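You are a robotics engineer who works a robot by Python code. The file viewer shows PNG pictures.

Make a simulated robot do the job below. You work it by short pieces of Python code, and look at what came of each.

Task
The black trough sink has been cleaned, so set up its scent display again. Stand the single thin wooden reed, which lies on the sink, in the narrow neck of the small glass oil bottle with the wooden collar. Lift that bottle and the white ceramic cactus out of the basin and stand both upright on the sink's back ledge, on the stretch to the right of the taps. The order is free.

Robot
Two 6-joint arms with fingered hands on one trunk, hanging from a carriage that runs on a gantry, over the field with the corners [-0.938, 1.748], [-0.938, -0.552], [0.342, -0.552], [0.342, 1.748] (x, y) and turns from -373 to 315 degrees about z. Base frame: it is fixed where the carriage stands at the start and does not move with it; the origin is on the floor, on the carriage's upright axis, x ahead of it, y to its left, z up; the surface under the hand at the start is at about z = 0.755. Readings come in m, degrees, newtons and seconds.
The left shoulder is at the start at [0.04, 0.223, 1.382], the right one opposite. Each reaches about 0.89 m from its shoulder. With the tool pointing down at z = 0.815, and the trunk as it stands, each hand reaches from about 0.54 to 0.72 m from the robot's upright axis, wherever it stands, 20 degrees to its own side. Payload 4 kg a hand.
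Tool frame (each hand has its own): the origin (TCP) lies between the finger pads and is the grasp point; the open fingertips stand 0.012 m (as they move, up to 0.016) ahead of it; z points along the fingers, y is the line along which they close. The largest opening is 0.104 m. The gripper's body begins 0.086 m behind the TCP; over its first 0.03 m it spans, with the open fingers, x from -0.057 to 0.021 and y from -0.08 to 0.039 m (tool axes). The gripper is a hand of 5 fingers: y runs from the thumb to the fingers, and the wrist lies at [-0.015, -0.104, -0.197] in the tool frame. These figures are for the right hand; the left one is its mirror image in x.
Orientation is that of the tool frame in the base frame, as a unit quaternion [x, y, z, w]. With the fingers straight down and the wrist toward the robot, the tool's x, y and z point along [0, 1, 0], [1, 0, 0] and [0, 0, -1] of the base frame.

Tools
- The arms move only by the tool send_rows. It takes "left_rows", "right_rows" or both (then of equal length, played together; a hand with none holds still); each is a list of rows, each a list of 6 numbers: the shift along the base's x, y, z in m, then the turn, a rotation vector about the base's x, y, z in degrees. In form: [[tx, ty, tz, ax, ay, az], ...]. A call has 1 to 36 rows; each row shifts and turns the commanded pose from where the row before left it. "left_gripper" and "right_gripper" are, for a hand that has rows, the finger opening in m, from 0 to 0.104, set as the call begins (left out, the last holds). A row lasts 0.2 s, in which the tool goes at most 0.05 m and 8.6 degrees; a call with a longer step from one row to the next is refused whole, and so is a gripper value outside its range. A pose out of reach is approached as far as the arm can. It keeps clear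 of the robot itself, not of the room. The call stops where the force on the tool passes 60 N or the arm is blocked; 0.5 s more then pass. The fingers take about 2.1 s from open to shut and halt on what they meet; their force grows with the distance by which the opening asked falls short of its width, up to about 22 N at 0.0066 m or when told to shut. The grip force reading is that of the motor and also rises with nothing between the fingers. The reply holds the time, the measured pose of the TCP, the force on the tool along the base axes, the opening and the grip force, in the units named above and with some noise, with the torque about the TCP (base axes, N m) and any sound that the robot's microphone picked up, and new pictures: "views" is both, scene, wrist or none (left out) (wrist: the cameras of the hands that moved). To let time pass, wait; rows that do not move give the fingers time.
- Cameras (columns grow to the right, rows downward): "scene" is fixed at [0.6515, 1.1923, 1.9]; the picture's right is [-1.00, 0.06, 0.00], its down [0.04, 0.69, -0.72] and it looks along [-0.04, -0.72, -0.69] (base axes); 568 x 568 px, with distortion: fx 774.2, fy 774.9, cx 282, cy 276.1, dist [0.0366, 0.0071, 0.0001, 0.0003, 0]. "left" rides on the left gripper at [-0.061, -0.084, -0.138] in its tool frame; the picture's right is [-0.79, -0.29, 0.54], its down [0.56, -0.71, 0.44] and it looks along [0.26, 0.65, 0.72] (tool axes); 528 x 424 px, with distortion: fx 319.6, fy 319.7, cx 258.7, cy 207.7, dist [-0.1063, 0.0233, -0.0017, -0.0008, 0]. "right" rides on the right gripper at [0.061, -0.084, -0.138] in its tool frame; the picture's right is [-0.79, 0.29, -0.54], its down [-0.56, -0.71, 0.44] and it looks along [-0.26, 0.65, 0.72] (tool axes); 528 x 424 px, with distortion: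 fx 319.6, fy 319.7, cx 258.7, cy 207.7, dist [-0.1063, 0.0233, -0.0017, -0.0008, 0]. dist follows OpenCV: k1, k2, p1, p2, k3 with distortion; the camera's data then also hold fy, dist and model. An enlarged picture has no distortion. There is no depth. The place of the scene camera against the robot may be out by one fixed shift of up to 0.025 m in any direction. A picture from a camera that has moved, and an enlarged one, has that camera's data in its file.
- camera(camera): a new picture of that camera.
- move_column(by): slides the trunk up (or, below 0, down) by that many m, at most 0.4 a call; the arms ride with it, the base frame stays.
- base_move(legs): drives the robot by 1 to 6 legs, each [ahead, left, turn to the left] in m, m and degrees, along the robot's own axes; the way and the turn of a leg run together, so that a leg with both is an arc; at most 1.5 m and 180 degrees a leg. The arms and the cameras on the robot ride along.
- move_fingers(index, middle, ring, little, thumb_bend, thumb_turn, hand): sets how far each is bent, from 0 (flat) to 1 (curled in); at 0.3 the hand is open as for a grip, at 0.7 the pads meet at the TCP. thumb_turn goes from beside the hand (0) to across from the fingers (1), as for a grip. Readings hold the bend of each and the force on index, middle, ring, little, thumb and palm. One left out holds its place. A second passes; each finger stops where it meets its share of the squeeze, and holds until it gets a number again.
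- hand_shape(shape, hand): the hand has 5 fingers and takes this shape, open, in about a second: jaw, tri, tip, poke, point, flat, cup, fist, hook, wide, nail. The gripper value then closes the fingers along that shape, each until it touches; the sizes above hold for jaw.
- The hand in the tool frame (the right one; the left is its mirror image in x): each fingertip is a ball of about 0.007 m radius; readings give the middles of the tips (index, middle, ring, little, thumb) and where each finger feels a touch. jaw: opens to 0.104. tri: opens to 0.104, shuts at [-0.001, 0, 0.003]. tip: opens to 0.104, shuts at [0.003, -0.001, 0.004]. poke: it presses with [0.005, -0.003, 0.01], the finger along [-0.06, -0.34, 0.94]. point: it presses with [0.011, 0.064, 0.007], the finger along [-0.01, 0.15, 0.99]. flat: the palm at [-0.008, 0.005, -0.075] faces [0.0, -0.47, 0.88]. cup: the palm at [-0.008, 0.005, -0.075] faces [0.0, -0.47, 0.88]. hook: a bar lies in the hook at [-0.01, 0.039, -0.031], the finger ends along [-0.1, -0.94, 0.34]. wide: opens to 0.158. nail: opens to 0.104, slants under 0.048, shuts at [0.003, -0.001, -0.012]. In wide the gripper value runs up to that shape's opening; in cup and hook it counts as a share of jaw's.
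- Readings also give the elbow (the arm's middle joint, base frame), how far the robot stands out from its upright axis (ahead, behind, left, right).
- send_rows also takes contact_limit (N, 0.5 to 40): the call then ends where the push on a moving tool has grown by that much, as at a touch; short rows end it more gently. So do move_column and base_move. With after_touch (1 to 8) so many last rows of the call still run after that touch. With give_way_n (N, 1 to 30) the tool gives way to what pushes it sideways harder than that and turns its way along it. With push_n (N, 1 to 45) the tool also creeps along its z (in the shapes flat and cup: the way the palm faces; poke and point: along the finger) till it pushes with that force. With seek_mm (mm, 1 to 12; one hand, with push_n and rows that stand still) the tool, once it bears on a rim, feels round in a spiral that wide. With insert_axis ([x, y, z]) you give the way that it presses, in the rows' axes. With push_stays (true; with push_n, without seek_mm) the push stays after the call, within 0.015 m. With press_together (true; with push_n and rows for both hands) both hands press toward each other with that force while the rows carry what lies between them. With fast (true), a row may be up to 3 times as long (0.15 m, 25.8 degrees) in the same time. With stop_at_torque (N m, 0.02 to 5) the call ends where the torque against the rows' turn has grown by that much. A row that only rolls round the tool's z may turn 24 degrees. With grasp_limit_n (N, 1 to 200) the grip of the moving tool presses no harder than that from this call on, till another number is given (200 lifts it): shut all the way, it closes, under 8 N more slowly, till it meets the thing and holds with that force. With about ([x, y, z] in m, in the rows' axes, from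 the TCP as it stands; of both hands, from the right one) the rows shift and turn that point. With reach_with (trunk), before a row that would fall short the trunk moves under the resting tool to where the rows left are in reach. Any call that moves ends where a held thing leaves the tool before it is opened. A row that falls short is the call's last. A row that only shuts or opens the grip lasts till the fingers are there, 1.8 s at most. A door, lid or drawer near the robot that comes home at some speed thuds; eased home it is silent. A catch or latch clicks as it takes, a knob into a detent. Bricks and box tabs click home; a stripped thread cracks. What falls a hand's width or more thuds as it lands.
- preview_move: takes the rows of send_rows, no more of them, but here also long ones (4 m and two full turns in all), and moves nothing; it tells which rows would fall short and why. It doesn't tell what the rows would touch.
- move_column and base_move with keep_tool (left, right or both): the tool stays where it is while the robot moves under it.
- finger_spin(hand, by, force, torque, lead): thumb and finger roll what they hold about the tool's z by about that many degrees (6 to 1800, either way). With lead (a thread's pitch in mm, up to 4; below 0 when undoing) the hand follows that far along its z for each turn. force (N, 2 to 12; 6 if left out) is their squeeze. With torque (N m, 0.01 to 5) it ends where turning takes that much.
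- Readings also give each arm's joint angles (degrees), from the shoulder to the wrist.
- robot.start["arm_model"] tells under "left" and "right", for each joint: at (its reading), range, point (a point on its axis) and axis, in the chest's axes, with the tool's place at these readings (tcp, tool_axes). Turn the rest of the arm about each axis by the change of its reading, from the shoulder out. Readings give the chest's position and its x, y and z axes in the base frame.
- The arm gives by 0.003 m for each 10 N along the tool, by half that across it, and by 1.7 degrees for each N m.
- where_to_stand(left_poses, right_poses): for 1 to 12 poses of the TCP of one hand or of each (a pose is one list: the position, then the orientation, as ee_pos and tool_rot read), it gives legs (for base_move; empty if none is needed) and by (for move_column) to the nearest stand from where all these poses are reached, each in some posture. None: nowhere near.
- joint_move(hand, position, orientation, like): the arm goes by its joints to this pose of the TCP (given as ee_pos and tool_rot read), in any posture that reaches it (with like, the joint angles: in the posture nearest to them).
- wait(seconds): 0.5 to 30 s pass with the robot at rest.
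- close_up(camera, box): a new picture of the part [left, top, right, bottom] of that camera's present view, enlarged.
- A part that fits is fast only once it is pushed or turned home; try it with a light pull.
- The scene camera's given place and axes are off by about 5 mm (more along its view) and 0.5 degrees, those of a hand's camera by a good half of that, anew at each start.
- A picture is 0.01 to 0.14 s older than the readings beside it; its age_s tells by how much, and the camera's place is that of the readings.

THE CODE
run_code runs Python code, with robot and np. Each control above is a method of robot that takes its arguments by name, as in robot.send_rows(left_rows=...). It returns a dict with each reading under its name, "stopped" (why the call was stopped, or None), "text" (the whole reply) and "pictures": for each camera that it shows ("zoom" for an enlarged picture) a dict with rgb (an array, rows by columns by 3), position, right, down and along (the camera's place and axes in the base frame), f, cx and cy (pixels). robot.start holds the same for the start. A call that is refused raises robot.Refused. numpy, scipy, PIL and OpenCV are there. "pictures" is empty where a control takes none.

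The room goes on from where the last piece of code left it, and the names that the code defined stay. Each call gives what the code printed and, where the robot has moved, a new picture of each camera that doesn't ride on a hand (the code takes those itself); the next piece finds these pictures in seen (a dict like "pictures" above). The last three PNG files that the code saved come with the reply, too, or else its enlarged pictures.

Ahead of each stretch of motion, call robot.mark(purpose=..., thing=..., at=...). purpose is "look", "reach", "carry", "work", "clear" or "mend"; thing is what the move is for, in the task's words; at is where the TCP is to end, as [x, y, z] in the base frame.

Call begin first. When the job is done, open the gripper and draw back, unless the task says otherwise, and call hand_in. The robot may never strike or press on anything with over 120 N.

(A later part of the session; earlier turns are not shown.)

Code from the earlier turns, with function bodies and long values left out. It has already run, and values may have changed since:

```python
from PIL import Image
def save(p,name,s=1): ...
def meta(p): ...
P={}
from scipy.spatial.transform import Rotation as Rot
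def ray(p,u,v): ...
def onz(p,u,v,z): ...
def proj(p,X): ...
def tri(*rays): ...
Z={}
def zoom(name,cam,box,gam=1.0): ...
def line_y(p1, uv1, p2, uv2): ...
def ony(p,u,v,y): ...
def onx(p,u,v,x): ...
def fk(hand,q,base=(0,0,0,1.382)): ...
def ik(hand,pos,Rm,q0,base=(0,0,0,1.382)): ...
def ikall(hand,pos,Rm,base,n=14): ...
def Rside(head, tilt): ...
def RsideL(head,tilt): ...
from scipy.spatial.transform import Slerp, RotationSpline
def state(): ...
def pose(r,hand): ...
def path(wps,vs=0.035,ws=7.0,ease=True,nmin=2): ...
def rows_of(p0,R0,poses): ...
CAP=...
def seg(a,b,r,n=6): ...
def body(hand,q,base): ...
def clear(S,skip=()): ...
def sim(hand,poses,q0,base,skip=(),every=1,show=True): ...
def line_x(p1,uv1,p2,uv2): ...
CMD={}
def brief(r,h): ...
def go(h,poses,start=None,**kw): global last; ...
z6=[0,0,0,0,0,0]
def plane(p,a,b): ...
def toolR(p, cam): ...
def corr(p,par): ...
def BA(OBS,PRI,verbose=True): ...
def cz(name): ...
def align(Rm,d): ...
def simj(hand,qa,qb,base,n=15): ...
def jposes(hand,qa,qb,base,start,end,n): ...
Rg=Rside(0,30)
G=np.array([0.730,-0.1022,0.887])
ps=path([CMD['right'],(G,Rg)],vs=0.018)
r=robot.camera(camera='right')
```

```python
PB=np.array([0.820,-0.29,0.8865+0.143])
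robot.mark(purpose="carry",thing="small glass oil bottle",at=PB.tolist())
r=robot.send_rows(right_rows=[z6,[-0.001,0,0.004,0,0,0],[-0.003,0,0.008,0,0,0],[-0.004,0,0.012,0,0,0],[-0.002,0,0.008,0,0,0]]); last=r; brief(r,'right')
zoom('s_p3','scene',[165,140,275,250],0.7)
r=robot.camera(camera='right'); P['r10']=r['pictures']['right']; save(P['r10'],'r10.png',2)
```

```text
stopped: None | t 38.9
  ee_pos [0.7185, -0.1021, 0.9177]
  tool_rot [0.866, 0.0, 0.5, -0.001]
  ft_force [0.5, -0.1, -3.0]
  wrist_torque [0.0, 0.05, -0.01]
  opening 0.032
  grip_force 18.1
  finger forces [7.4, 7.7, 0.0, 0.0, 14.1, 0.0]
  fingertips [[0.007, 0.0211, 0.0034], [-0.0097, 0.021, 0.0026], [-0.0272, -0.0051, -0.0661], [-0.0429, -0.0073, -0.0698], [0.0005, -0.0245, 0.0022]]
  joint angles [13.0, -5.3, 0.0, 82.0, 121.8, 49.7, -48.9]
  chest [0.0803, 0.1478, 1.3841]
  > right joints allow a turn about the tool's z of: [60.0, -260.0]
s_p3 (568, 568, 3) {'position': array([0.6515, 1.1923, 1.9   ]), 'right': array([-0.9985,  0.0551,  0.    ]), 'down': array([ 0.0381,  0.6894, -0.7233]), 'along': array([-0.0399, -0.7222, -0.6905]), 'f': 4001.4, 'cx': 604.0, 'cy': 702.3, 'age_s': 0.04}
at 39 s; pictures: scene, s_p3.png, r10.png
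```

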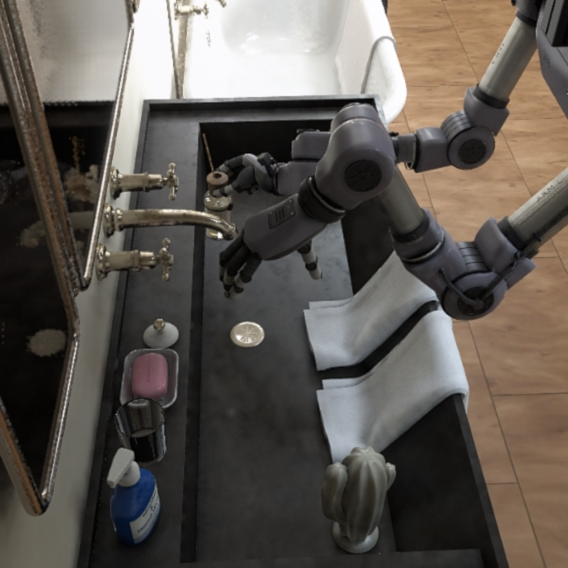

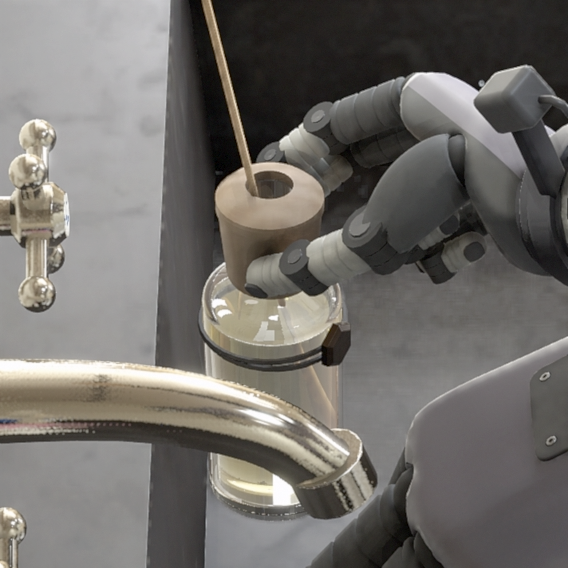

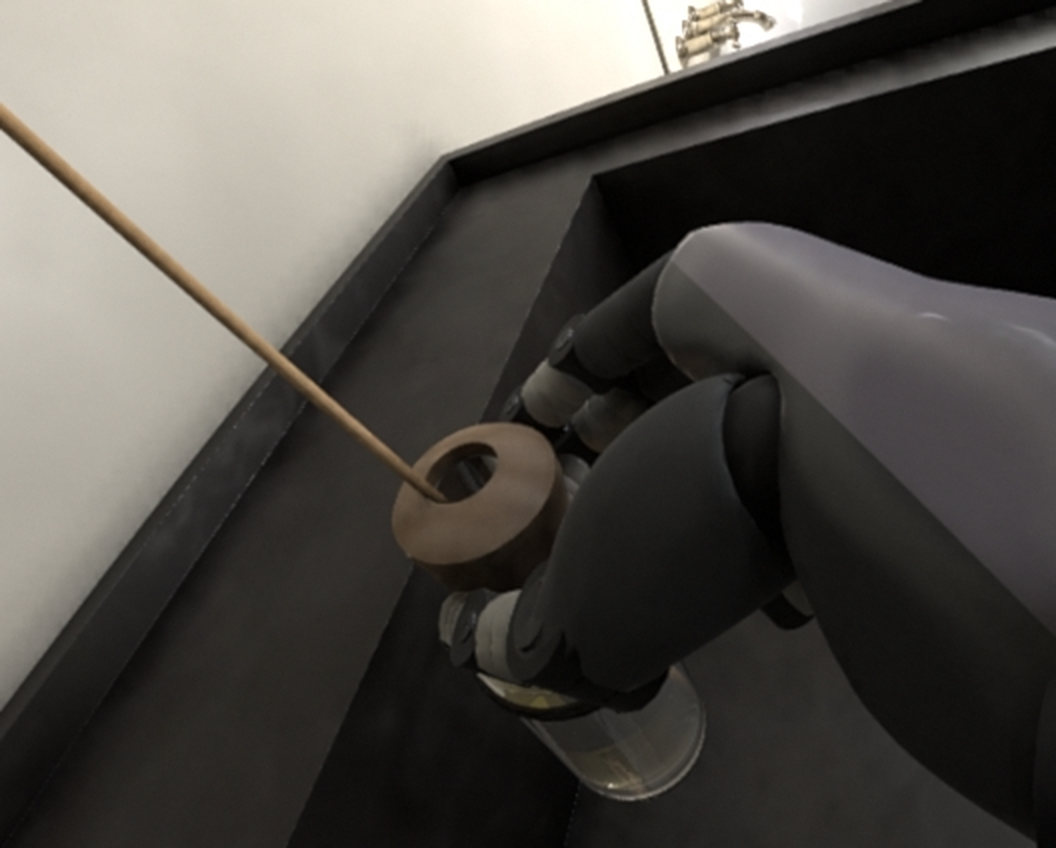

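```python
CMD['right']=(np.array([0.7185,-0.1025,0.918]),Rg)
base=(0.0805,0.1477,0,1.384)
Rp=Rside(-8,30)
ps=path([CMD['right'],(np.array([0.714,-0.16,1.03]),Rside(-3,30)),(np.array([0.745,-0.225,1.058]),Rside(-6,30)),(np.array([0.812,-0.285,1.054]),Rp),(np.array([0.820,-0.29,1.040]),Rp)],vs=0.024)
for p_,R_ in ps: print(p_.round(3),'edge x',round(p_[0]+0.034,3),'bottom',round(p_[2]-0.133,3))
sim('right',ps,last['right_joint angles'],base,('bottle',),every=4)
print(robot.preview_move(right_rows=rows_of(*CMD['right'],ps))['text'])
```

```text
[ 0.718 -0.104  0.926] edge x 0.752 bottom 0.793
[ 0.717 -0.108  0.941] edge x 0.751 bottom 0.808
[ 0.715 -0.115  0.962] edge x 0.749 bottom 0.829
[ 0.715 -0.124  0.982] edge x 0.749 bottom 0.849
[ 0.714 -0.135  1.002] edge x 0.748 bottom 0.869
[ 0.714 -0.149  1.019] edge x 0.748 bottom 0.886
[ 0.715 -0.165  1.034] edge x 0.749 bottom 0.901
[ 0.721 -0.184  1.045] edge x 0.755 bottom 0.912
[ 0.731 -0.202  1.053] edge x 0.765 bottom 0.92
[ 0.742 -0.221  1.058] edge x 0.776 bottom 0.925
[ 0.756 -0.238  1.058] edge x 0.79 bottom 0.925
[ 0.772 -0.254  1.057] edge x 0.806 bottom 0.924
[ 0.789 -0.268  1.057] edge x 0.823 bottom 0.924
[ 0.807 -0.281  1.055] edge x 0.841 bottom 0.922
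[ 0.817 -0.288  1.047] edge x 0.851 bottom 0.914
[ 0.82 -0.29  1.04] edge x 0.854 bottom 0.907
0 [ 0.718 -0.104  0.926] [ 13  -5   0  84 123  51 -50] dq 2 err 0.0000 (0.057, 'elbow', 'rim')
4 [ 0.714 -0.135  1.002] [ 12  -1   0  97 133  60 -62] dq 3 err 0.0000 (0.079, 'elbow', 'rim')
8 [ 0.731 -0.202  1.053] [ 18   9   0  99 143  68 -64] dq 3 err 0.0000 (0.099, 'elbow', 'rim')
12 [ 0.789 -0.268  1.057] [ 29  15   0  81 146  62 -60] dq 6 err 0.0000 (0.115, 'cam', 'mirror')
15 [ 0.82 -0.29  1.04] [ 35  15   0  67 143  56 -56] dq 2 err 0.0000 (0.093, 'cam', 'mirror')
every row is in reach
right fingertips at the last pose, as now bent (base frame): [[0.826, -0.313, 1.045], [0.816, -0.312, 1.029], [0.752, -0.276, 1.049], [0.741, -0.271, 1.037], [0.826, -0.267, 1.039]]
at 39 s; pictures: scene
```

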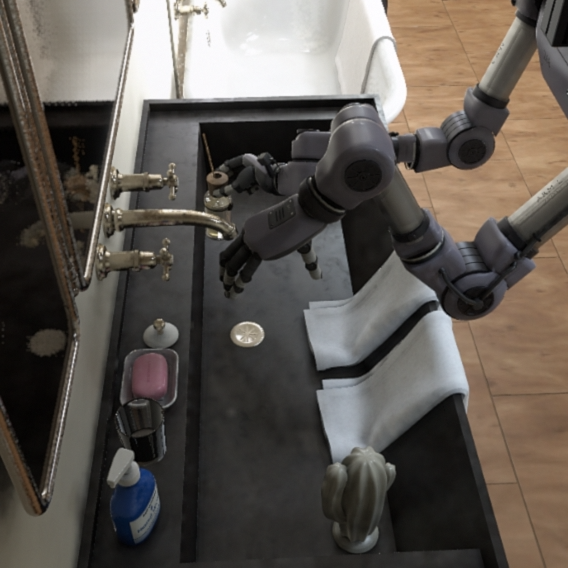

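```python
r=go('right',ps)
zoom('s_q','scene',[125,35,245,155],0.7)
r=robot.camera(camera='right'); P['r11']=r['pictures']['right']; save(P['r11'],'r11.png',2)
```

```text
stopped: None | t 42.6
  ee_pos [0.822, -0.289, 1.0399]
  tool_rot [0.865, -0.058, 0.498, 0.034]
  ft_force [-1.2, 0.6, -2.3]
  wrist_torque [-0.01, 0.02, 0.02]
  opening 0.0321
  grip_force 18.1
  finger forces [7.3, 7.6, 0.1, 0.1, 14.1, 0.1]
  fingertips [[0.0066, 0.0217, 0.0043], [-0.0097, 0.021, 0.0026], [-0.0272, -0.0051, -0.0661], [-0.0429, -0.0073, -0.0698], [0.0005, -0.0245, 0.0022]]
  joint angles [35.9, 14.9, 0.0, 66.3, 143.3, 55.5, -55.7]
  chest [0.0802, 0.1479, 1.3841]
  > right joints allow a turn about the tool's z of: [40.0, -80.0]
s_q (568, 568, 3) {'position': array([0.6515, 1.1923, 1.9   ]), 'right': array([-0.9985,  0.0551,  0.    ]), 'down': array([ 0.0381,  0.6894, -0.7233]), 'along': array([-0.0399, -0.7222, -0.6905]), 'f': 3671.4, 'cx': 742.8, 'cy': 1139.4, 'age_s': 0.028}
at 43 s; pictures: scene, s_q.png, r11.png
```

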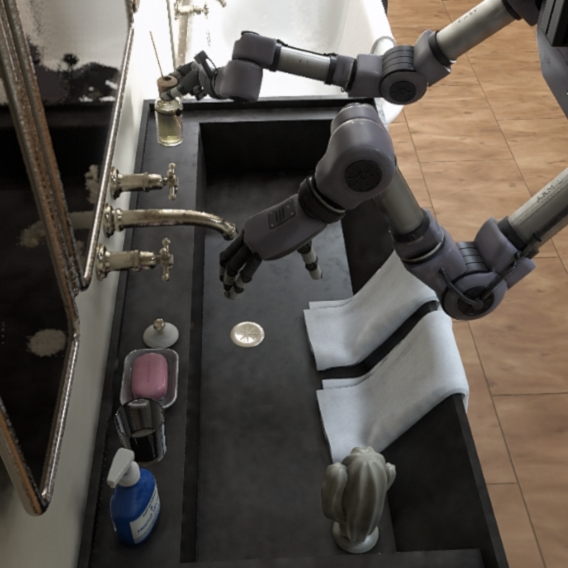

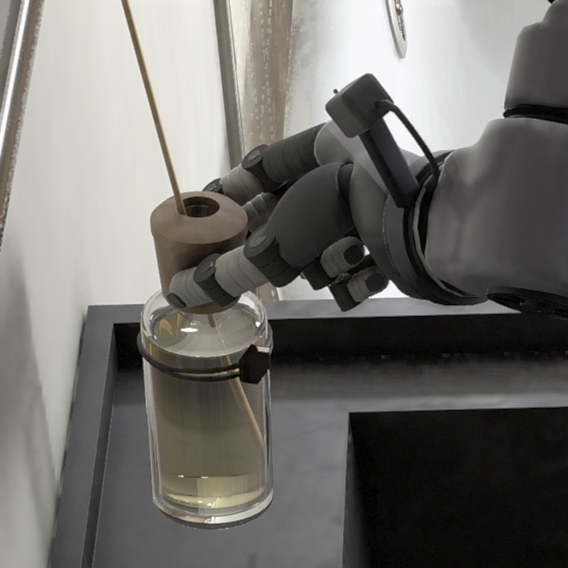

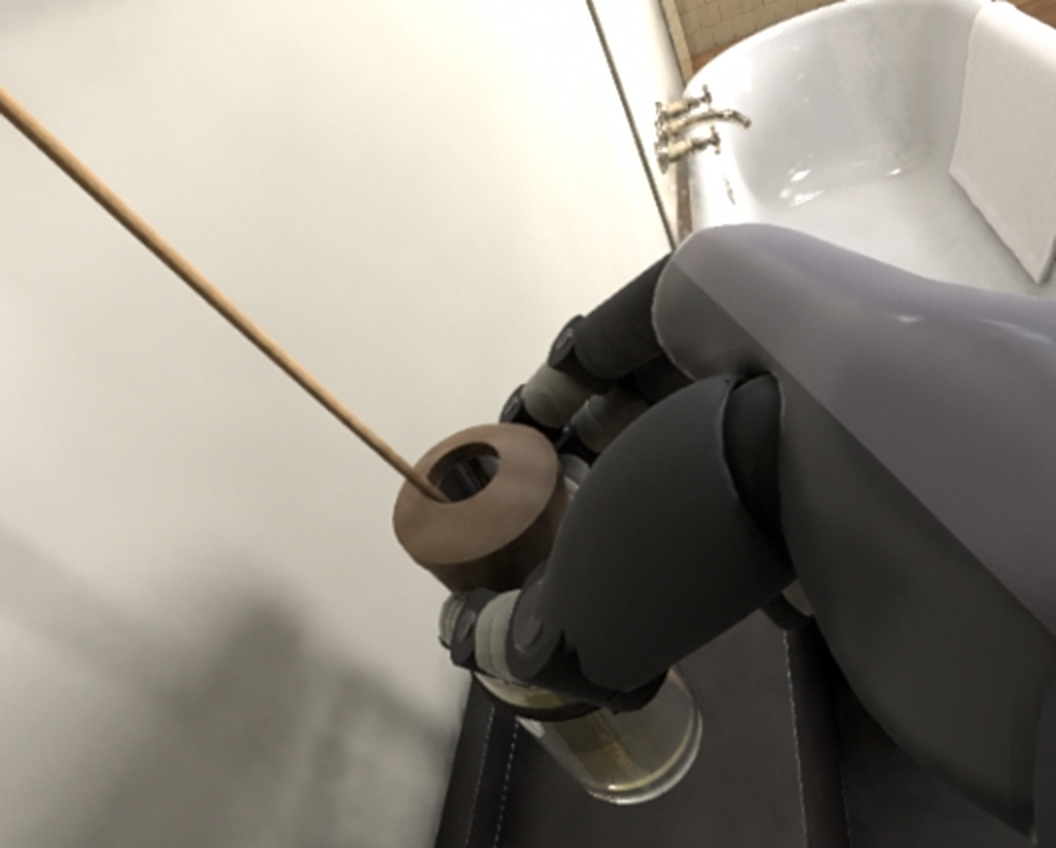

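```python
a=ony(cz('s_q'),201,207,-0.289); b=ony(cz('s_q'),213.5,493,-0.289); print(a,b,np.degrees(np.arctan2(b[0]-a[0],a[2]-b[2])))
```

```text
[ 0.8194 -0.289   1.0641] [ 0.8281 -0.289   0.9114] 3.2705246871572733
at 43 s; pictures: none, as the robot has not moved
```

```python
rows=[[0,0,-0.002,0,1.5,0],[0,0,-0.003,0,1.5,0]]+[[0,0,-0.002,0,0,0]]*8
r=robot.send_rows(right_rows=rows,contact_limit=3); last=r; brief(r,'right')
zoom('s_q2','scene',[125,35,245,155],0.7)
```

```text
stopped: stopped in row 9 (right hand): the force on the tool changed by as much as was asked; the commanded pose now lies on the row's line, as far along as the tool got | t 44.8
  ee_pos [0.8215, -0.2897, 1.0285]
  tool_rot [0.877, -0.058, 0.477, 0.036]
  ft_force [-0.6, -0.2, -2.0]
  wrist_torque [-0.04, 0.05, -0.02]
  opening 0.032
  grip_force 18.1
  finger forces [7.4, 7.8, 0.1, 0.0, 14.1, 0.1]
  fingertips [[0.0066, 0.0217, 0.0043], [-0.0097, 0.021, 0.0026], [-0.0272, -0.0051, -0.0661], [-0.0429, -0.0073, -0.0698], [0.0005, -0.0245, 0.0022]]
  joint angles [36.8, 14.6, 0.0, 64.0, 143.3, 56.1, -57.3]
  chest [0.0804, 0.1478, 1.3841]
  > right joints allow a turn about the tool's z of: [40.0, -250.0]
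  > stopped in row 9 (right hand): the force on the tool changed by as much as was asked; the commanded pose now lies on the row's line, as far along as the tool got
s_q2 (568, 568, 3) {'position': array([0.6515, 1.1923, 1.9   ]), 'right': array([-0.9985,  0.0551,  0.    ]), 'down': array([ 0.0381,  0.6894, -0.7233]), 'along': array([-0.0399, -0.7222, -0.6905]), 'f': 3671.4, 'cx': 742.8, 'cy': 1139.4, 'age_s': 0.028}
at 45 s; pictures: scene, s_q2.png
```

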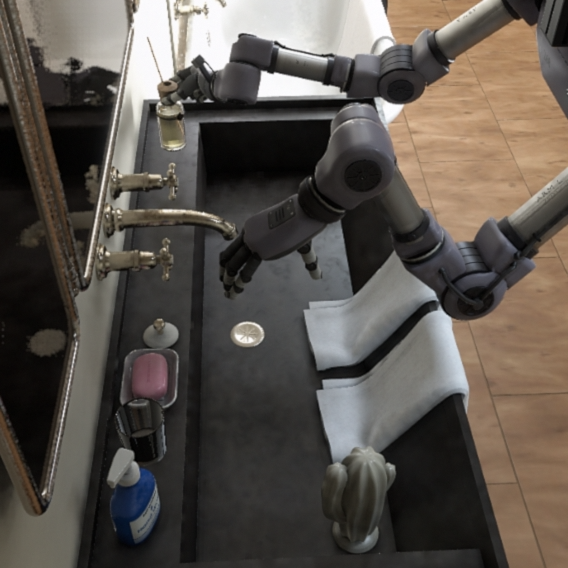

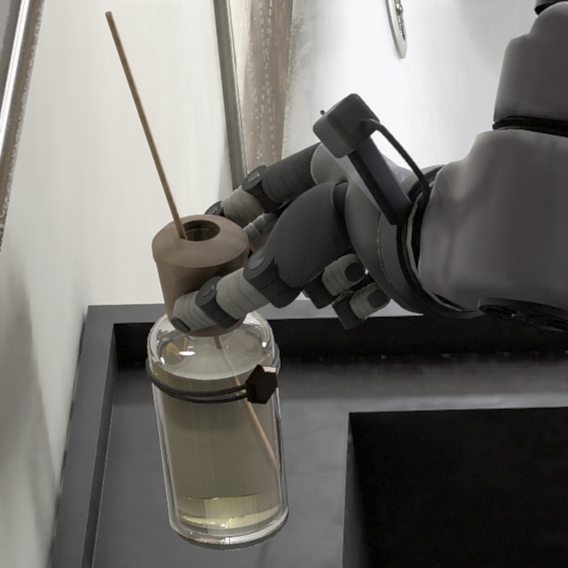

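```python
r=robot.send_rows(right_rows=[[0,0,-0.001,0,0,0],z6,z6]); last=r; print(r['right_ft_force'],r['right_ee_pos'])
Tc,Rc=pose(r,'right'); CMD['right']=(Tc,Rc)
Trest=np.array([0.64,-0.25,1.10])
robot.mark(purpose="clear",thing="small glass oil bottle",at=Trest.tolist())
psr=path([CMD['right'],(Tc-0.06*Rc[:,2]+[0,0,-0.008],Rc),(Trest,Rc)],vs=0.035)
sim('right',psr,last['right_joint angles'],base,('bottle',),every=3)
if r['right_ft_force'][2]>-1.2:
    r=go('right',[CMD['right']]*4,right_gripper=0.075)
    zoom('s_q3','scene',[125,35,245,155],0.7)
```

```text
[-0.2, -0.3, -0.2] [0.8218, -0.29, 1.0283]
0 [ 0.812 -0.289  1.034] [ 35  15   0  69 145  58 -58] dq 5 err 0.0000 (0.096, 'cam', 'mirror')
3 [ 0.732 -0.275  1.069] [ 21  19   0  96 152  72 -64] dq 9 err 0.0000 (0.12, 'elbow', 'rim')
6 [ 0.651 -0.253  1.097] [ 10  23   0 117 155  84 -64] dq 5 err 0.0000 (0.127, 'elbow', 'rim')
7 [ 0.64 -0.25  1.1 ] [  9  24   0 119 155  86 -64] dq 2 err 0.0000 (0.13, 'elbow', 'rim')
stopped: None | t 47.9
  ee_pos [0.8212, -0.29, 1.0253]
  tool_rot [0.876, -0.059, 0.478, 0.037]
  ft_force [0.2, 0.2, -1.0]
  wrist_torque [0.01, 0.0, -0.02]
  opening 0.0719
  grip_force 0.0
  finger forces [0.0, 0.1, 0.0, 0.0, 0.0, 0.0]
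  fingertips [[0.0102, 0.0438, 0.0037], [-0.0098, 0.0444, 0.0034], [-0.0255, -0.0073, -0.0565], [-0.0424, -0.0099, -0.0621], [-0.0008, -0.0463, 0.0028]]
  joint angles [36.8, 14.6, 0.0, 63.7, 143.2, 55.8, -57.0]
  chest [0.0805, 0.1477, 1.3841]
  > right joints allow a turn about the tool's z of: [40.0, -250.0]
s_q3 (568, 568, 3) {'position': array([0.6515, 1.1923, 1.9   ]), 'right': array([-0.9985,  0.0551,  0.    ]), 'down': array([ 0.0381,  0.6894, -0.7233]), 'along': array([-0.0399, -0.7222, -0.6905]), 'f': 3671.4, 'cx': 742.8, 'cy': 1139.4, 'age_s': 0.028}
at 48 s; pictures: scene, s_q3.png
```

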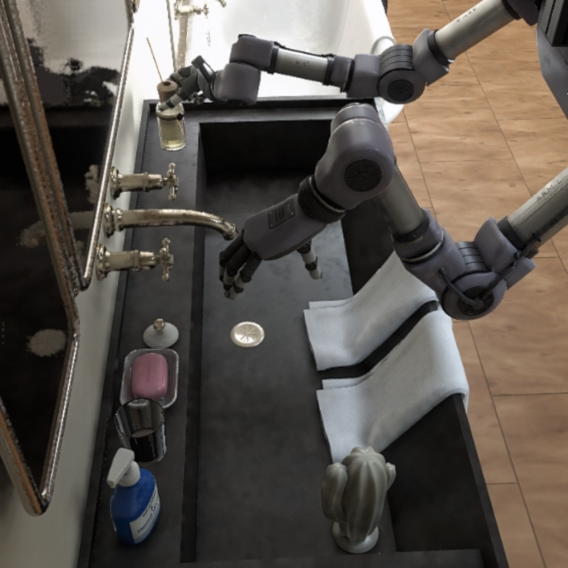

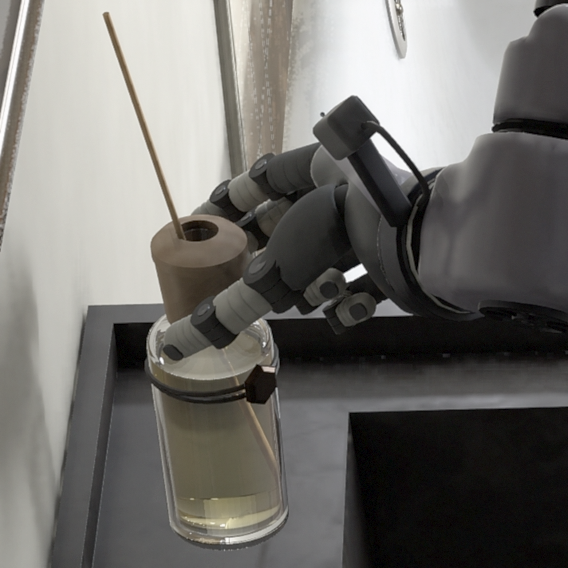

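```python
r=go('right',psr)
zoom('s_c2','scene',[295,430,425,560],0.7)
print('top',tri(ray(cz('s_c2'),310,115),ray(cz('r_c'),346,24)))
print('big arm top',tri(ray(cz('s_c2'),183,158),ray(cz('r_c'),400,94),ray(cz('l_c'),100,405)))
print('small arm top',tri(ray(cz('s_c2'),412,155),ray(cz('r_c'),212,98)))
print('base',[onz(cz('s_c2'),*uv,0.762) for uv in [(164,450),(364,450),(264,538)]],[onz(cz('r_c'),*uv,0.762) for uv in [(106,322),(209,392)]])
yc=0.61
for uv in [(250,85),(230,118),(205,300),(225,230),(363,42),(380,85),(372,140),(180,205),(133,310),(205,365),(265,300),(412,120),(385,190),(295,298),(175,170)]:
    print(uv,ony(cz('r_c'),*uv,yc))
print('end wall',onz(cz('r_c'),90,250,0.755),onz(cz('r4'),567/2,237/2,0.755),onz(cz('s_c2'),300,541,0.898))
```

```text
stopped: None | t 49.9
  ee_pos [0.6395, -0.2489, 1.0964]
  tool_rot [0.877, -0.058, 0.476, 0.037]
  ft_force [-0.3, 0.5, -0.3]
  wrist_torque [-0.02, 0.01, 0.02]
  opening 0.072
  grip_force 0.1
  finger forces [0.0, 0.0, 0.1, 0.0, 0.1, 0.1]
  fingertips [[0.0102, 0.0438, 0.0037], [-0.0098, 0.0444, 0.0034], [-0.0255, -0.0073, -0.0565], [-0.0424, -0.0099, -0.0621], [-0.0008, -0.0463, 0.0028]]
  joint angles [8.8, 23.9, 0.0, 118.9, 154.8, 85.2, -64.0]
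  chest [0.0805, 0.1477, 1.3841]
  > right joints allow a turn about the tool's z of: [20.0, -120.0]
s_c2 (568, 568, 3) {'position': array([0.6515, 1.1923, 1.9   ]), 'right': array([-0.9985,  0.0551,  0.    ]), 'down': array([ 0.0381,  0.6894, -0.7233]), 'along': array([-0.0399, -0.7222, -0.6905]), 'f': 3391.7, 'cx': -56.7, 'cy': -670.0, 'age_s': 0.022}
top (array([0.5001, 0.6046, 0.97  ]), [0.0035036257785996333, 0.00350362577859974])
big arm top (array([0.5439, 0.6135, 0.9611]), [0.0014155728025243433, 0.003349886529095067, 0.002094564126119418])
small arm top (array([0.4581, 0.5796, 0.9045]), [0.001985247500188698, 0.001985247500188865])
base [array([0.5407, 0.6079, 0.762 ]), array([0.4682, 0.6116, 0.762 ]), array([0.5086, 0.6433, 0.762 ])] [array([0.4671, 0.5956, 0.762 ]), array([0.5397, 0.5943, 0.762 ])]
(250, 85) [0.4711 0.61   0.9156]
(230, 118) [0.4707 0.61   0.8956]
(205, 300) [0.5104 0.61   0.8032]
(225, 230) [0.4992 0.61   0.8443]
(363, 42) [0.5093 0.61   0.9684]
(380, 85) [0.5287 0.61   0.9576]
(372, 140) [0.5411 0.61   0.9333]
(180, 205) [0.471  0.61   0.8406]
(133, 310) [0.4779 0.61   0.7723]
(205, 365) [0.531  0.61   0.7691]
(265, 300) [0.54   0.61   0.8247]
(412, 120) [0.5532 0.61   0.9545]
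(385, 190) [0.5624 0.61   0.917 ]
(295, 298) [0.5541 0.61   0.8364]
(175, 170) [0.4593 0.61   0.8548]
end wall [0.4428 0.7003 0.755 ] [0.769  0.7246 0.755 ] [0.5154 0.7124 0.898 ]
at 50 s; pictures: scene, s_c2.png
```

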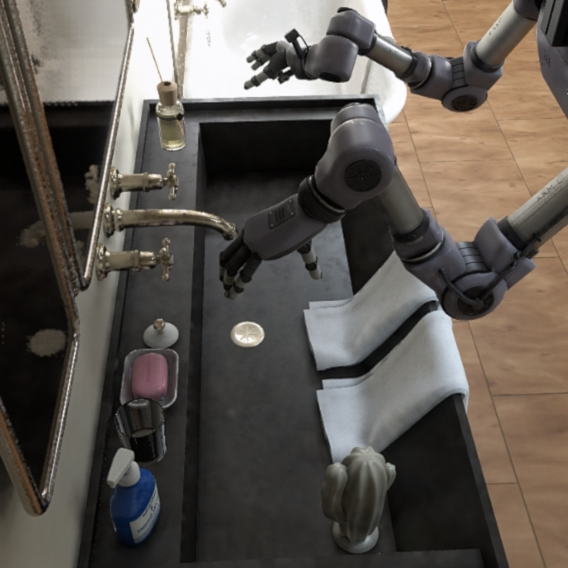

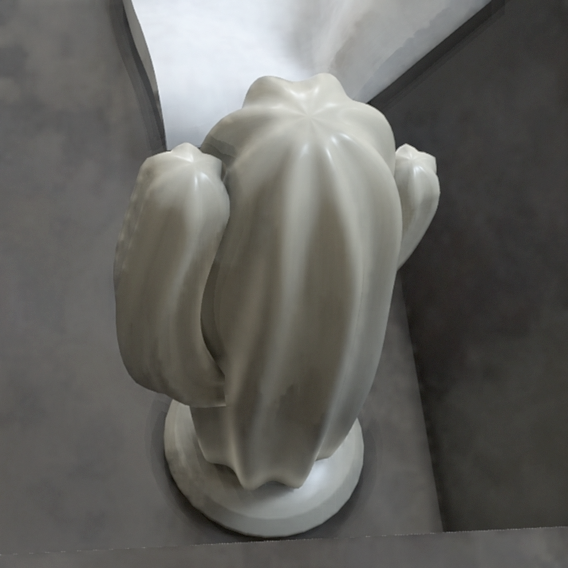

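```python
CAP['cactus']=([0.503,0.607,0.8],[0.503,0.607,0.94],0.036)
CAP['bottle']=([0.822,-0.29,0.92],[0.83,-0.29,1.15],0.035)
CMD['left']=(np.array(last['left_ee_pos']),Rot.from_quat(last['left_tool_rot']).as_matrix()); print(CMD['left'],last['left_joint angles'])
RgL=RsideL(5,60); GC=np.array([0.506,0.607,0.922]); GCpre=GC-0.085*RgL[:,2]
Rm_=Slerp([0,1],Rot.from_matrix([CMD['left'][1],RgL]))(0.8).as_matrix()
psl=path([CMD['left'],(np.array([0.47,0.595,1.07]),Rm_),(GCpre,RgL)],vs=0.035,ws=7)
q=sim('left',psl+[(GC,RgL)],last['left_joint angles'],base,every=2)
print('lift'); q=sim('left',[(np.array([0.52,0.59,1.0]),RgL),(np.array([0.53,0.55,1.10]),RsideL(-10,60))],q,base,('cactus',))
for b2 in [(0.10,-0.36,0,1.384),(0.10,-0.42,0,1.384),(0.13,-0.42,0,1.384)]:
    print(b2)
    sim('left',[(np.array([0.53+b2[0]-base[0],0.55+b2[1]-base[1],1.10]),RsideL(-10,60)),(np.array([0.68,-0.06,1.10]),RsideL(-20,60)),(np.array([0.818,-0.13,1.065]),RsideL(-25,60))],q,b2,('cactus',))
print(robot.preview_move(left_rows=rows_of(*CMD['left'],psl+[(GC,RgL)]))['text'])
```

```text
(array([0.6263, 0.4487, 1.1798]), array([[ 0.,  1.,  0.],
       [ 1.,  0.,  0.],
       [ 0.,  0., -1.]])) [35.2, 7.1, 0.0, 115.7, 7.7, -113.7, 3.4]
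0 [0.619 0.455 1.18 ] [  33    9    0  118    9 -113    6] dq 3 err 0.0000 (0.112, 'elbow', 'towel')
2 [0.585 0.486 1.176] [  26   18    0  127   12 -112   21] dq 9 err 0.0000 (0.097, 'elbow', 'towel')
4 [0.55  0.518 1.164] [  14   30    0  135   16 -106   41] dq 11 err 0.0000 (0.115, 'elbow', 'towel')
6 [0.52  0.546 1.147] [  0  44   0 139  17 -97  66] dq 13 err 0.0000 (0.182, 'elbow', 'towel')
8 [0.497 0.567 1.125] [-16  59   0 141  13 -88  94] dq 14 err 0.0000 (0.175, 'hand', 'cactus')
10 [0.48  0.584 1.099] [-19  51   0 140   3 -91 101] dq 7 err 0.0000 (0.151, 'hand', 'cactus')
12 [0.47  0.595 1.07 ] [-18  37   0 135  -8 -93 101] dq 6 err 0.0000 (0.126, 'hand', 'cactus')
14 [0.465 0.602 1.025] [-17  26   0 128 -18 -91 107] dq 6 err 0.0000 (0.088, 'hand', 'cactus')
16 [0.464 0.603 0.996] [-16  21   0 123 -23 -88 111] dq 2 err 0.0000 (0.064, 'hand', 'cactus')
17 [0.506 0.607 0.922] [-10  15   0 104 -28 -75 113] dq 18 err 0.0000 (-0.019, 'hand', 'cactus')
lift
0 [0.52 0.59 1.  ] [ -4  14   0 114 -27 -88 104] dq 13 err 0.0000 (0.069, 'elbow', 'towel')
1 [0.53 0.55 1.1 ] [   3   14    0  129  -19 -100   85] dq 20 err 0.0000 (0.095, 'elbow', 'towel')
(0.1, -0.36, 0, 1.384)
0 [0.55  0.042 1.1  ] [   3   14    0  129  -19 -100   85] dq 0 err 0.0000 (0.117, 'elbow', 'rim')
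1 [ 0.68 -0.06  1.1 ] [ 22  -8   0 106 -33 -87  70] dq 23 err 0.0000 (0.101, 'elbow', 'rim')
2 [ 0.818 -0.13   1.065] [ 39 -11   0  68 -36 -69  81] dq 38 err 0.0000 (0.051, 'cam', 'mirror')
(0.1, -0.42, 0, 1.384)
0 [ 0.55  -0.018  1.1  ] [   3   14    0  129  -19 -100   85] dq 0 err 0.0000 (0.117, 'elbow', 'rim')
1 [ 0.68 -0.06  1.1 ] [ 21   4   0 107 -21 -89  73] dq 23 err 0.0000 (0.098, 'elbow', 'rim')
2 [ 0.818 -0.13   1.065] [ 38  -4   0  70 -29 -69  77] dq 37 err 0.0000 (0.051, 'cam', 'mirror')
(0.13, -0.42, 0, 1.384)
0 [ 0.58  -0.018  1.1  ] [   3   14    0  129  -19 -100   85] dq 0 err 0.0000 (0.104, 'elbow', 'rim')
1 [ 0.68 -0.06  1.1 ] [ 17   5   0 113 -21 -91  72] dq 16 err 0.0000 (0.087, 'elbow', 'rim')
2 [ 0.818 -0.13   1.065] [ 33  -5   0  79 -28 -73  75] dq 34 err 0.0000 (0.051, 'cam', 'mirror')
every row is in reach
left fingertips at the last pose, as now bent (base frame): [[0.512, 0.665, 0.926], [0.494, 0.665, 0.915], [0.474, 0.663, 0.908], [0.444, 0.656, 0.911], [0.512, 0.548, 0.922]]
at 50 s; pictures: scene
```

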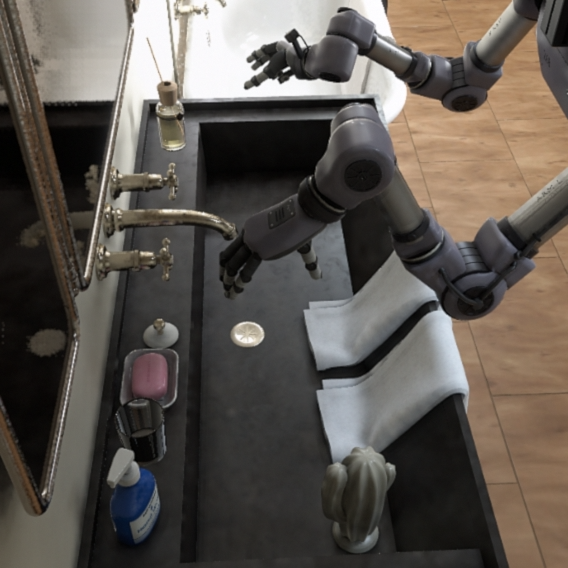

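```python
sl_=Slerp([0,1],Rot.from_matrix([CMD['left'][1],RgL]))
psl=path([CMD['left'],(np.array([0.555,0.53,1.085]),sl_(0.5).as_matrix()),(np.array([0.485,0.592,1.025]),sl_(0.9).as_matrix()),(GCpre,RgL)],vs=0.035,ws=7)
q=sim('left',psl,last['left_joint angles'],base,every=2)
robot.mark(purpose="reach",thing="white ceramic cactus",at=GC.tolist())
r=go('left',psl)
r=robot.camera(camera='left'); P['l2']=r['pictures']['left']; save(P['l2'],'l2.png',2)
zoom('s_c3','scene',[270,370,468,568],0.7)
```

```text
0 [0.623 0.453 1.175] [  33    8    0  117    8 -112    6] dq 2 err 0.0000 (0.111, 'elbow', 'towel')
2 [0.609 0.471 1.152] [  26   11    0  121    5 -107   16] dq 6 err 0.0000 (0.089, 'elbow', 'towel')
4 [0.59  0.493 1.126] [  18   14    0  124    1 -101   29] dq 7 err 0.0000 (0.078, 'elbow', 'towel')
6 [0.57  0.514 1.102] [ 10  16   0 126  -4 -96  43] dq 7 err 0.0000 (0.09, 'elbow', 'towel')
8 [0.55  0.535 1.08 ] [  3  18   0 127  -9 -92  57] dq 7 err 0.0000 (0.096, 'elbow', 'towel')
10 [0.528 0.557 1.062] [ -3  20   0 127 -13 -90  72] dq 8 err 0.0000 (0.097, 'elbow', 'towel')
12 [0.504 0.578 1.044] [ -8  21   0 127 -17 -90  88] dq 8 err 0.0000 (0.091, 'hand', 'cactus')
14 [0.479 0.596 1.017] [-13  22   0 125 -21 -89 103] dq 8 err 0.0000 (0.074, 'hand', 'cactus')
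16 [0.464 0.603 0.996] [-16  21   0 123 -23 -88 111] dq 3 err 0.0000 (0.064, 'hand', 'cactus')
stopped: None | t 53.8
  ee_pos [0.4624, 0.6028, 0.9978]
  tool_rot [-0.042, 0.965, 0.012, 0.26]
  ft_force [-0.1, -0.4, 0.7]
  wrist_torque [-0.03, 0.0, 0.03]
  opening 0.1037
  grip_force 0.1
  finger forces [0.0, 0.0, 0.1, 0.0, 0.0, 0.0]
  fingertips [[-0.0111, 0.0586, 0.0032], [0.01, 0.0588, 0.0042], [0.0313, 0.0593, 0.0001], [0.055, 0.0545, -0.0182], [0.0004, -0.0585, 0.0024]]
  joint angles [-16.1, 20.7, 0.0, 123.1, -23.1, -88.4, 111.4]
  chest [0.0804, 0.1478, 1.3841]
  > left joints allow a turn about the tool's z of: [80.0, -40.0]
s_c3 (568, 568, 3) {'position': array([0.6515, 1.1923, 1.9   ]), 'right': array([-0.9985,  0.0551,  0.    ]), 'down': array([ 0.0381,  0.6894, -0.7233]), 'along': array([-0.0399, -0.7222, -0.6905]), 'f': 2226.8, 'cx': 34.4, 'cy': -267.7, 'age_s': 0.042}
at 54 s; pictures: scene, l2.png, s_c3.png
```

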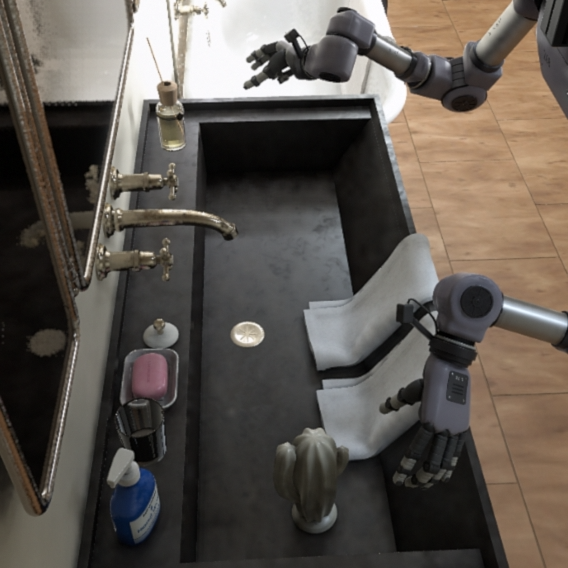

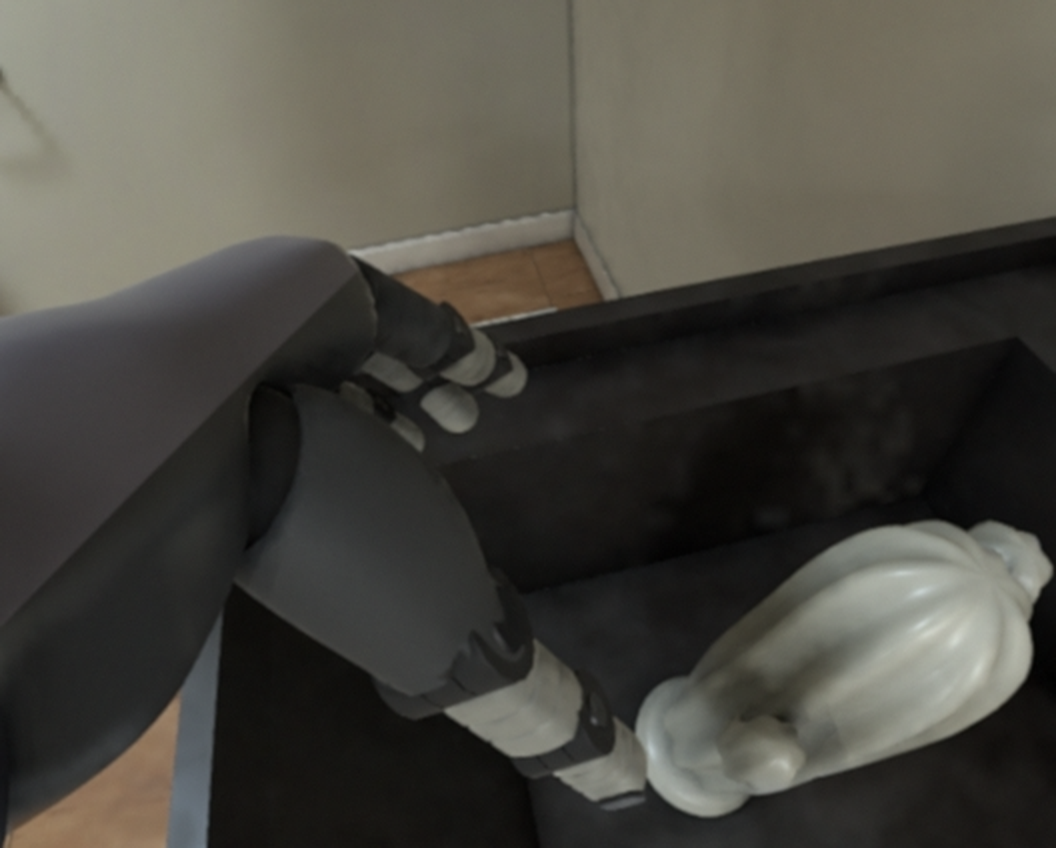

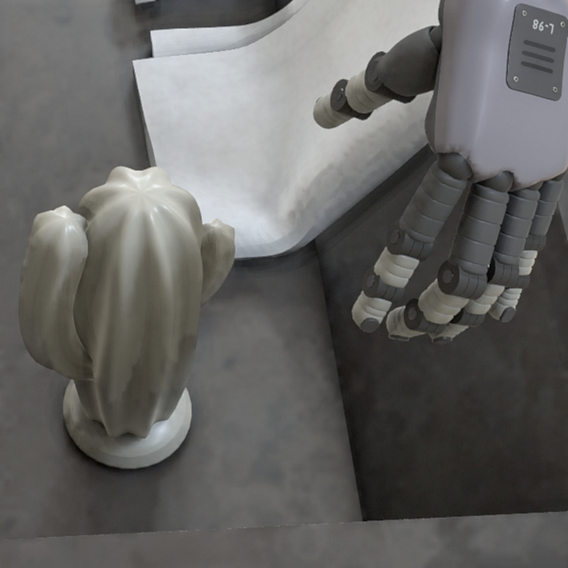

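```python
print(last['text'])
zoom('s_c4','scene',[255,415,375,535],0.7)
zoom('l_c4','left',[300,240,528,424],0.8)
a=np.asarray(seen['scene']['rgb']).astype(float); b=np.asarray(P['scene']['rgb']).astype(float)
Image.fromarray(np.clip(np.abs(a-b)*4,0,255).astype(np.uint8)).save('diff.png')
```

```text
time: 53.8
left_ee_pos: [0.4624, 0.6028, 0.9978]
left_tool_rot: [-0.042, 0.965, 0.012, 0.26]
left_ft_force: [-0.1, -0.4, 0.7]
left_wrist_torque: [-0.03, 0.0, 0.03]
left_opening: 0.1037
left_grip_force: 0.1
left_shape: jaw
left_bend: [0.3, 0.3, 0.3, 0.3, 0.3, 0.98]
left_finger forces: [0.0, 0.0, 0.1, 0.0, 0.0, 0.0]
left_fingertips: [[-0.0111, 0.0586, 0.0032], [0.01, 0.0588, 0.0042], [0.0313, 0.0593, 0.0001], [0.055, 0.0545, -0.0182], [0.0004, -0.0585, 0.0024]]
left_joint angles: [-16.1, 20.7, 0.0, 123.1, -23.1, -88.4, 111.4]
left_elbow: [0.061, 0.4931, 1.0667]
right_ee_pos: [0.6398, -0.2489, 1.0964]
right_tool_rot: [0.876, -0.059, 0.478, 0.037]
right_ft_force: [0.4, 0.5, -0.5]
right_wrist_torque: [0.03, 0.0, -0.01]
right_opening: 0.072
right_grip_force: 0.1
right_shape: tri
right_bend: [0.41, 0.41, 0.95, 0.96, 0.43, 0.99]
right_finger forces: [0.0, 0.0, 0.0, 0.1, 0.1, 0.0]
right_fingertips: [[0.0102, 0.0438, 0.0037], [-0.0098, 0.0444, 0.0034], [-0.0255, -0.0073, -0.0565], [-0.0424, -0.0099, -0.0621], [-0.0008, -0.0463, 0.0028]]
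right_joint angles: [8.9, 23.9, 0.0, 118.8, 154.8, 85.1, -64.0]
right_elbow: [0.1996, -0.2108, 1.0772]
left joints allow a turn about the tool's z of: [80.0, -40.0]
trunk travel left (down, up): [-0.557, 0.243]
robot x, y, heading: [0.0764, 0.1486, 0.0]
stands out: [0.581, 0.094, 0.528, 0.466]
chest position: [0.0804, 0.1478, 1.3841]
chest axes: [[1.0, 0.0001, -0.0002], [-0.0001, 1.0, 0.0001], [0.0002, -0.0001, 1.0]]
s_c4 (568, 568, 3) {'position': array([0.6515, 1.1923, 1.9   ]), 'right': array([-0.9985,  0.0551,  0.    ]), 'down': array([ 0.0381,  0.6894, -0.7233]), 'along': array([-0.0399, -0.7222, -0.6905]), 'f': 3668.9, 'cx': 127.9, 'cy': -654.7, 'age_s': 0.036}
l_c4 (425, 528, 3) {'position': array([0.4536, 0.5169, 1.146 ]), 'right': array([ 0.976 , -0.2047, -0.0746]), 'down': array([-0.2026, -0.7272, -0.6558]), 'along': array([ 0.0802,  0.6552, -0.7512]), 'f': 642.0, 'cx': -82.3, 'cy': -65.2, 'age_s': 0.017}
at 55 s; pictures: s_c4.png, l_c4.png, diff.png
```

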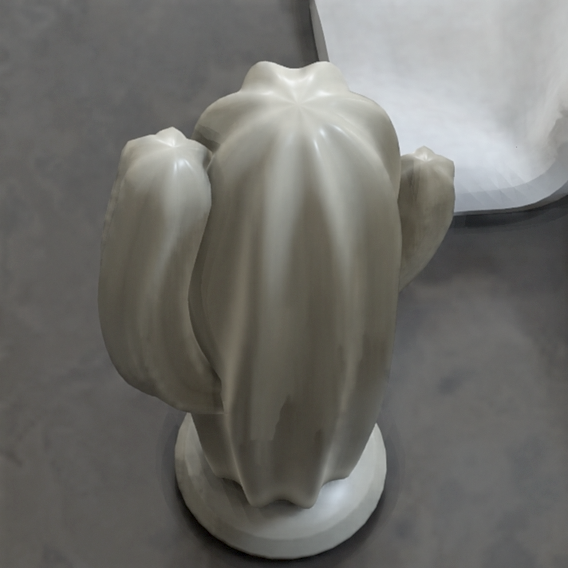

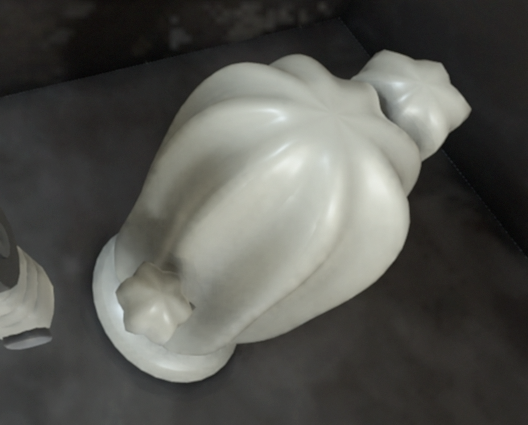

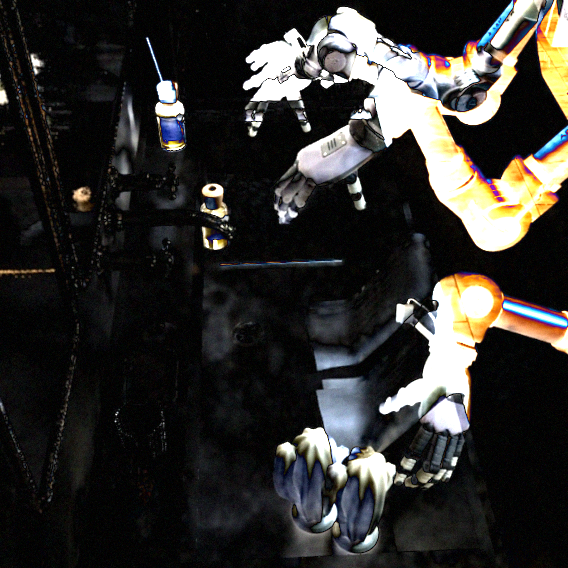

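```python
print('top',tri(ray(cz('s_c4'),297,104),ray(cz('l_c4'),331,113)))
print('top earlier',tri(ray(cz('s_c3'),141,192),ray(cz('l2'),975/2-.25,573/2-.25)))
print('big arm top',tri(ray(cz('s_c4'),168,141),ray(cz('l_c4'),422,88)))
print('small arm top',tri(ray(cz('s_c4'),427,155),ray(cz('l_c4'),156,303)))
print('base',[onz(cz('s_c4'),*uv,0.760) for uv in [(175,468),(387,468),(281,559)]])
old=np.asarray(Z['s_c4']['rgb']).astype(float)
zoom('s_c5','scene',[255,415,375,535],0.7)
print('diff',np.abs(old-np.asarray(Z['s_c5']['rgb'])).mean())
for uv in [(200,125),(400,160),(192,300),(400,260),(100,290)]: print(uv,ony(cz('s_c4'),*uv,0.573))
```

```text
top (array([0.5676, 0.5706, 0.9706]), [0.0013504479388473315, 0.0013504479388473556])
top earlier (array([0.5719, 0.57  , 0.9799]), [0.006490041917535128, 0.0064900419175351045])
big arm top (array([0.6063, 0.5748, 0.9587]), [0.0023606941047677786, 0.0023606941047678146])
small arm top (array([0.5204, 0.5471, 0.9048]), [0.0020690389454236287, 0.002069038945423771])
base [array([0.6028, 0.5709, 0.76  ]), array([0.5303, 0.5746, 0.76  ]), array([0.5694, 0.6062, 0.76  ])]
s_c5 (568, 568, 3) {'position': array([0.6515, 1.1923, 1.9   ]), 'right': array([-0.9985,  0.0551,  0.    ]), 'down': array([ 0.0381,  0.6894, -0.7233]), 'along': array([-0.0399, -0.7222, -0.6905]), 'f': 3668.9, 'cx': 127.9, 'cy': -654.7, 'age_s': 0.036}
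diff 0.7999208573034451
(200, 125) [0.5983 0.573  0.9668]
(400, 160) [0.536  0.573  0.9434]
(192, 300) [0.599  0.573  0.8691]
(400, 260) [0.5328 0.573  0.8872]
(100, 290) [0.6287 0.573  0.8774]
at 55 s; pictures: s_c5.png
```

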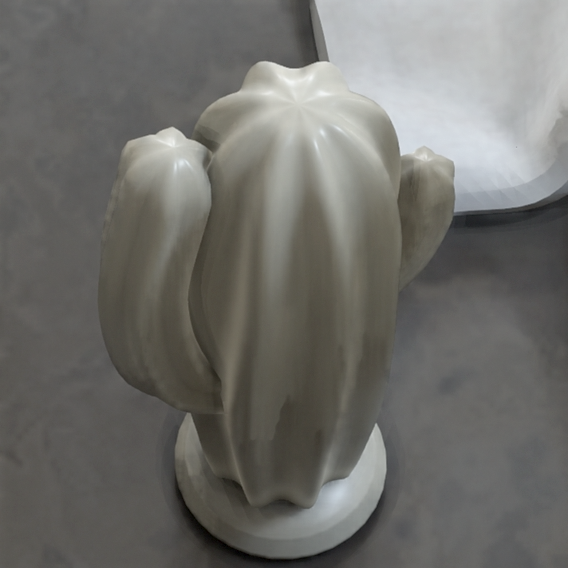

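```python
CAP['cactus']=([0.567,0.571,0.8],[0.567,0.571,0.94],0.036)
GC=np.array([0.570,0.571,0.920]); GCpre=GC-0.075*RgL[:,2]
CMD['left']=(np.array([0.463,0.603,0.997]),RgL)
psl=path([CMD['left'],(np.array([0.505,0.575,0.998]),RgL),(GCpre,RgL)],vs=0.028)
sim('left',psl+[(GC,RgL)],last['left_joint angles'],base,every=2)
robot.mark(purpose="reach",thing="white ceramic cactus",at=GC.tolist())
r=go('left',psl)
r=robot.camera(camera='left'); P['l3']=r['pictures']['left']; save(P['l3'],'l3.png',2)
zoom('s_c6','scene',[255,380,415,540],0.7)
```

```text
0 [0.47  0.597 0.997] [-14  18   0 122 -25 -89 109] dq 2 err 0.0000 (0.08, 'hand', 'towel')
2 [0.509 0.574 0.998] [ -6  10   0 116 -31 -88 103] dq 5 err 0.0000 (0.072, 'elbow', 'towel')
4 [0.533 0.568 0.985] [ -2   8   0 110 -33 -85 103] dq 2 err 0.0000 (0.052, 'hand', 'cactus')
5 [0.57  0.571 0.92 ] [  2   6   0  94 -35 -74 110] dq 17 err 0.0000 (-0.021, 'hand', 'cactus')
stopped: None | t 56.3
  ee_pos [0.5327, 0.5677, 0.9849]
  tool_rot [-0.041, 0.965, 0.011, 0.259]
  ft_force [-0.5, -0.6, -0.2]
  wrist_torque [0.02, -0.03, 0.01]
  opening 0.1037
  grip_force 0.1
  finger forces [0.0, 0.0, 0.0, 0.0, 0.0, 0.0]
  fingertips [[-0.0111, 0.0586, 0.0032], [0.01, 0.0588, 0.0042], [0.0313, 0.0593, 0.0001], [0.055, 0.0545, -0.0182], [0.0004, -0.0585, 0.0024]]
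  joint angles [-2.0, 7.4, 0.0, 110.4, -32.9, -85.2, 102.8]
  chest [0.0806, 0.1477, 1.3841]
  > left joints allow a turn about the tool's z of: [240.0, -40.0]
s_c6 (568, 568, 3) {'position': array([0.6515, 1.1923, 1.9   ]), 'right': array([-0.9985,  0.0551,  0.    ]), 'down': array([ 0.0381,  0.6894, -0.7233]), 'along': array([-0.0399, -0.7222, -0.6905]), 'f': 2752.2, 'cx': 95.9, 'cy': -366.9, 'age_s': 0.035}
at 56 s; pictures: scene, l3.png, s_c6.png
```

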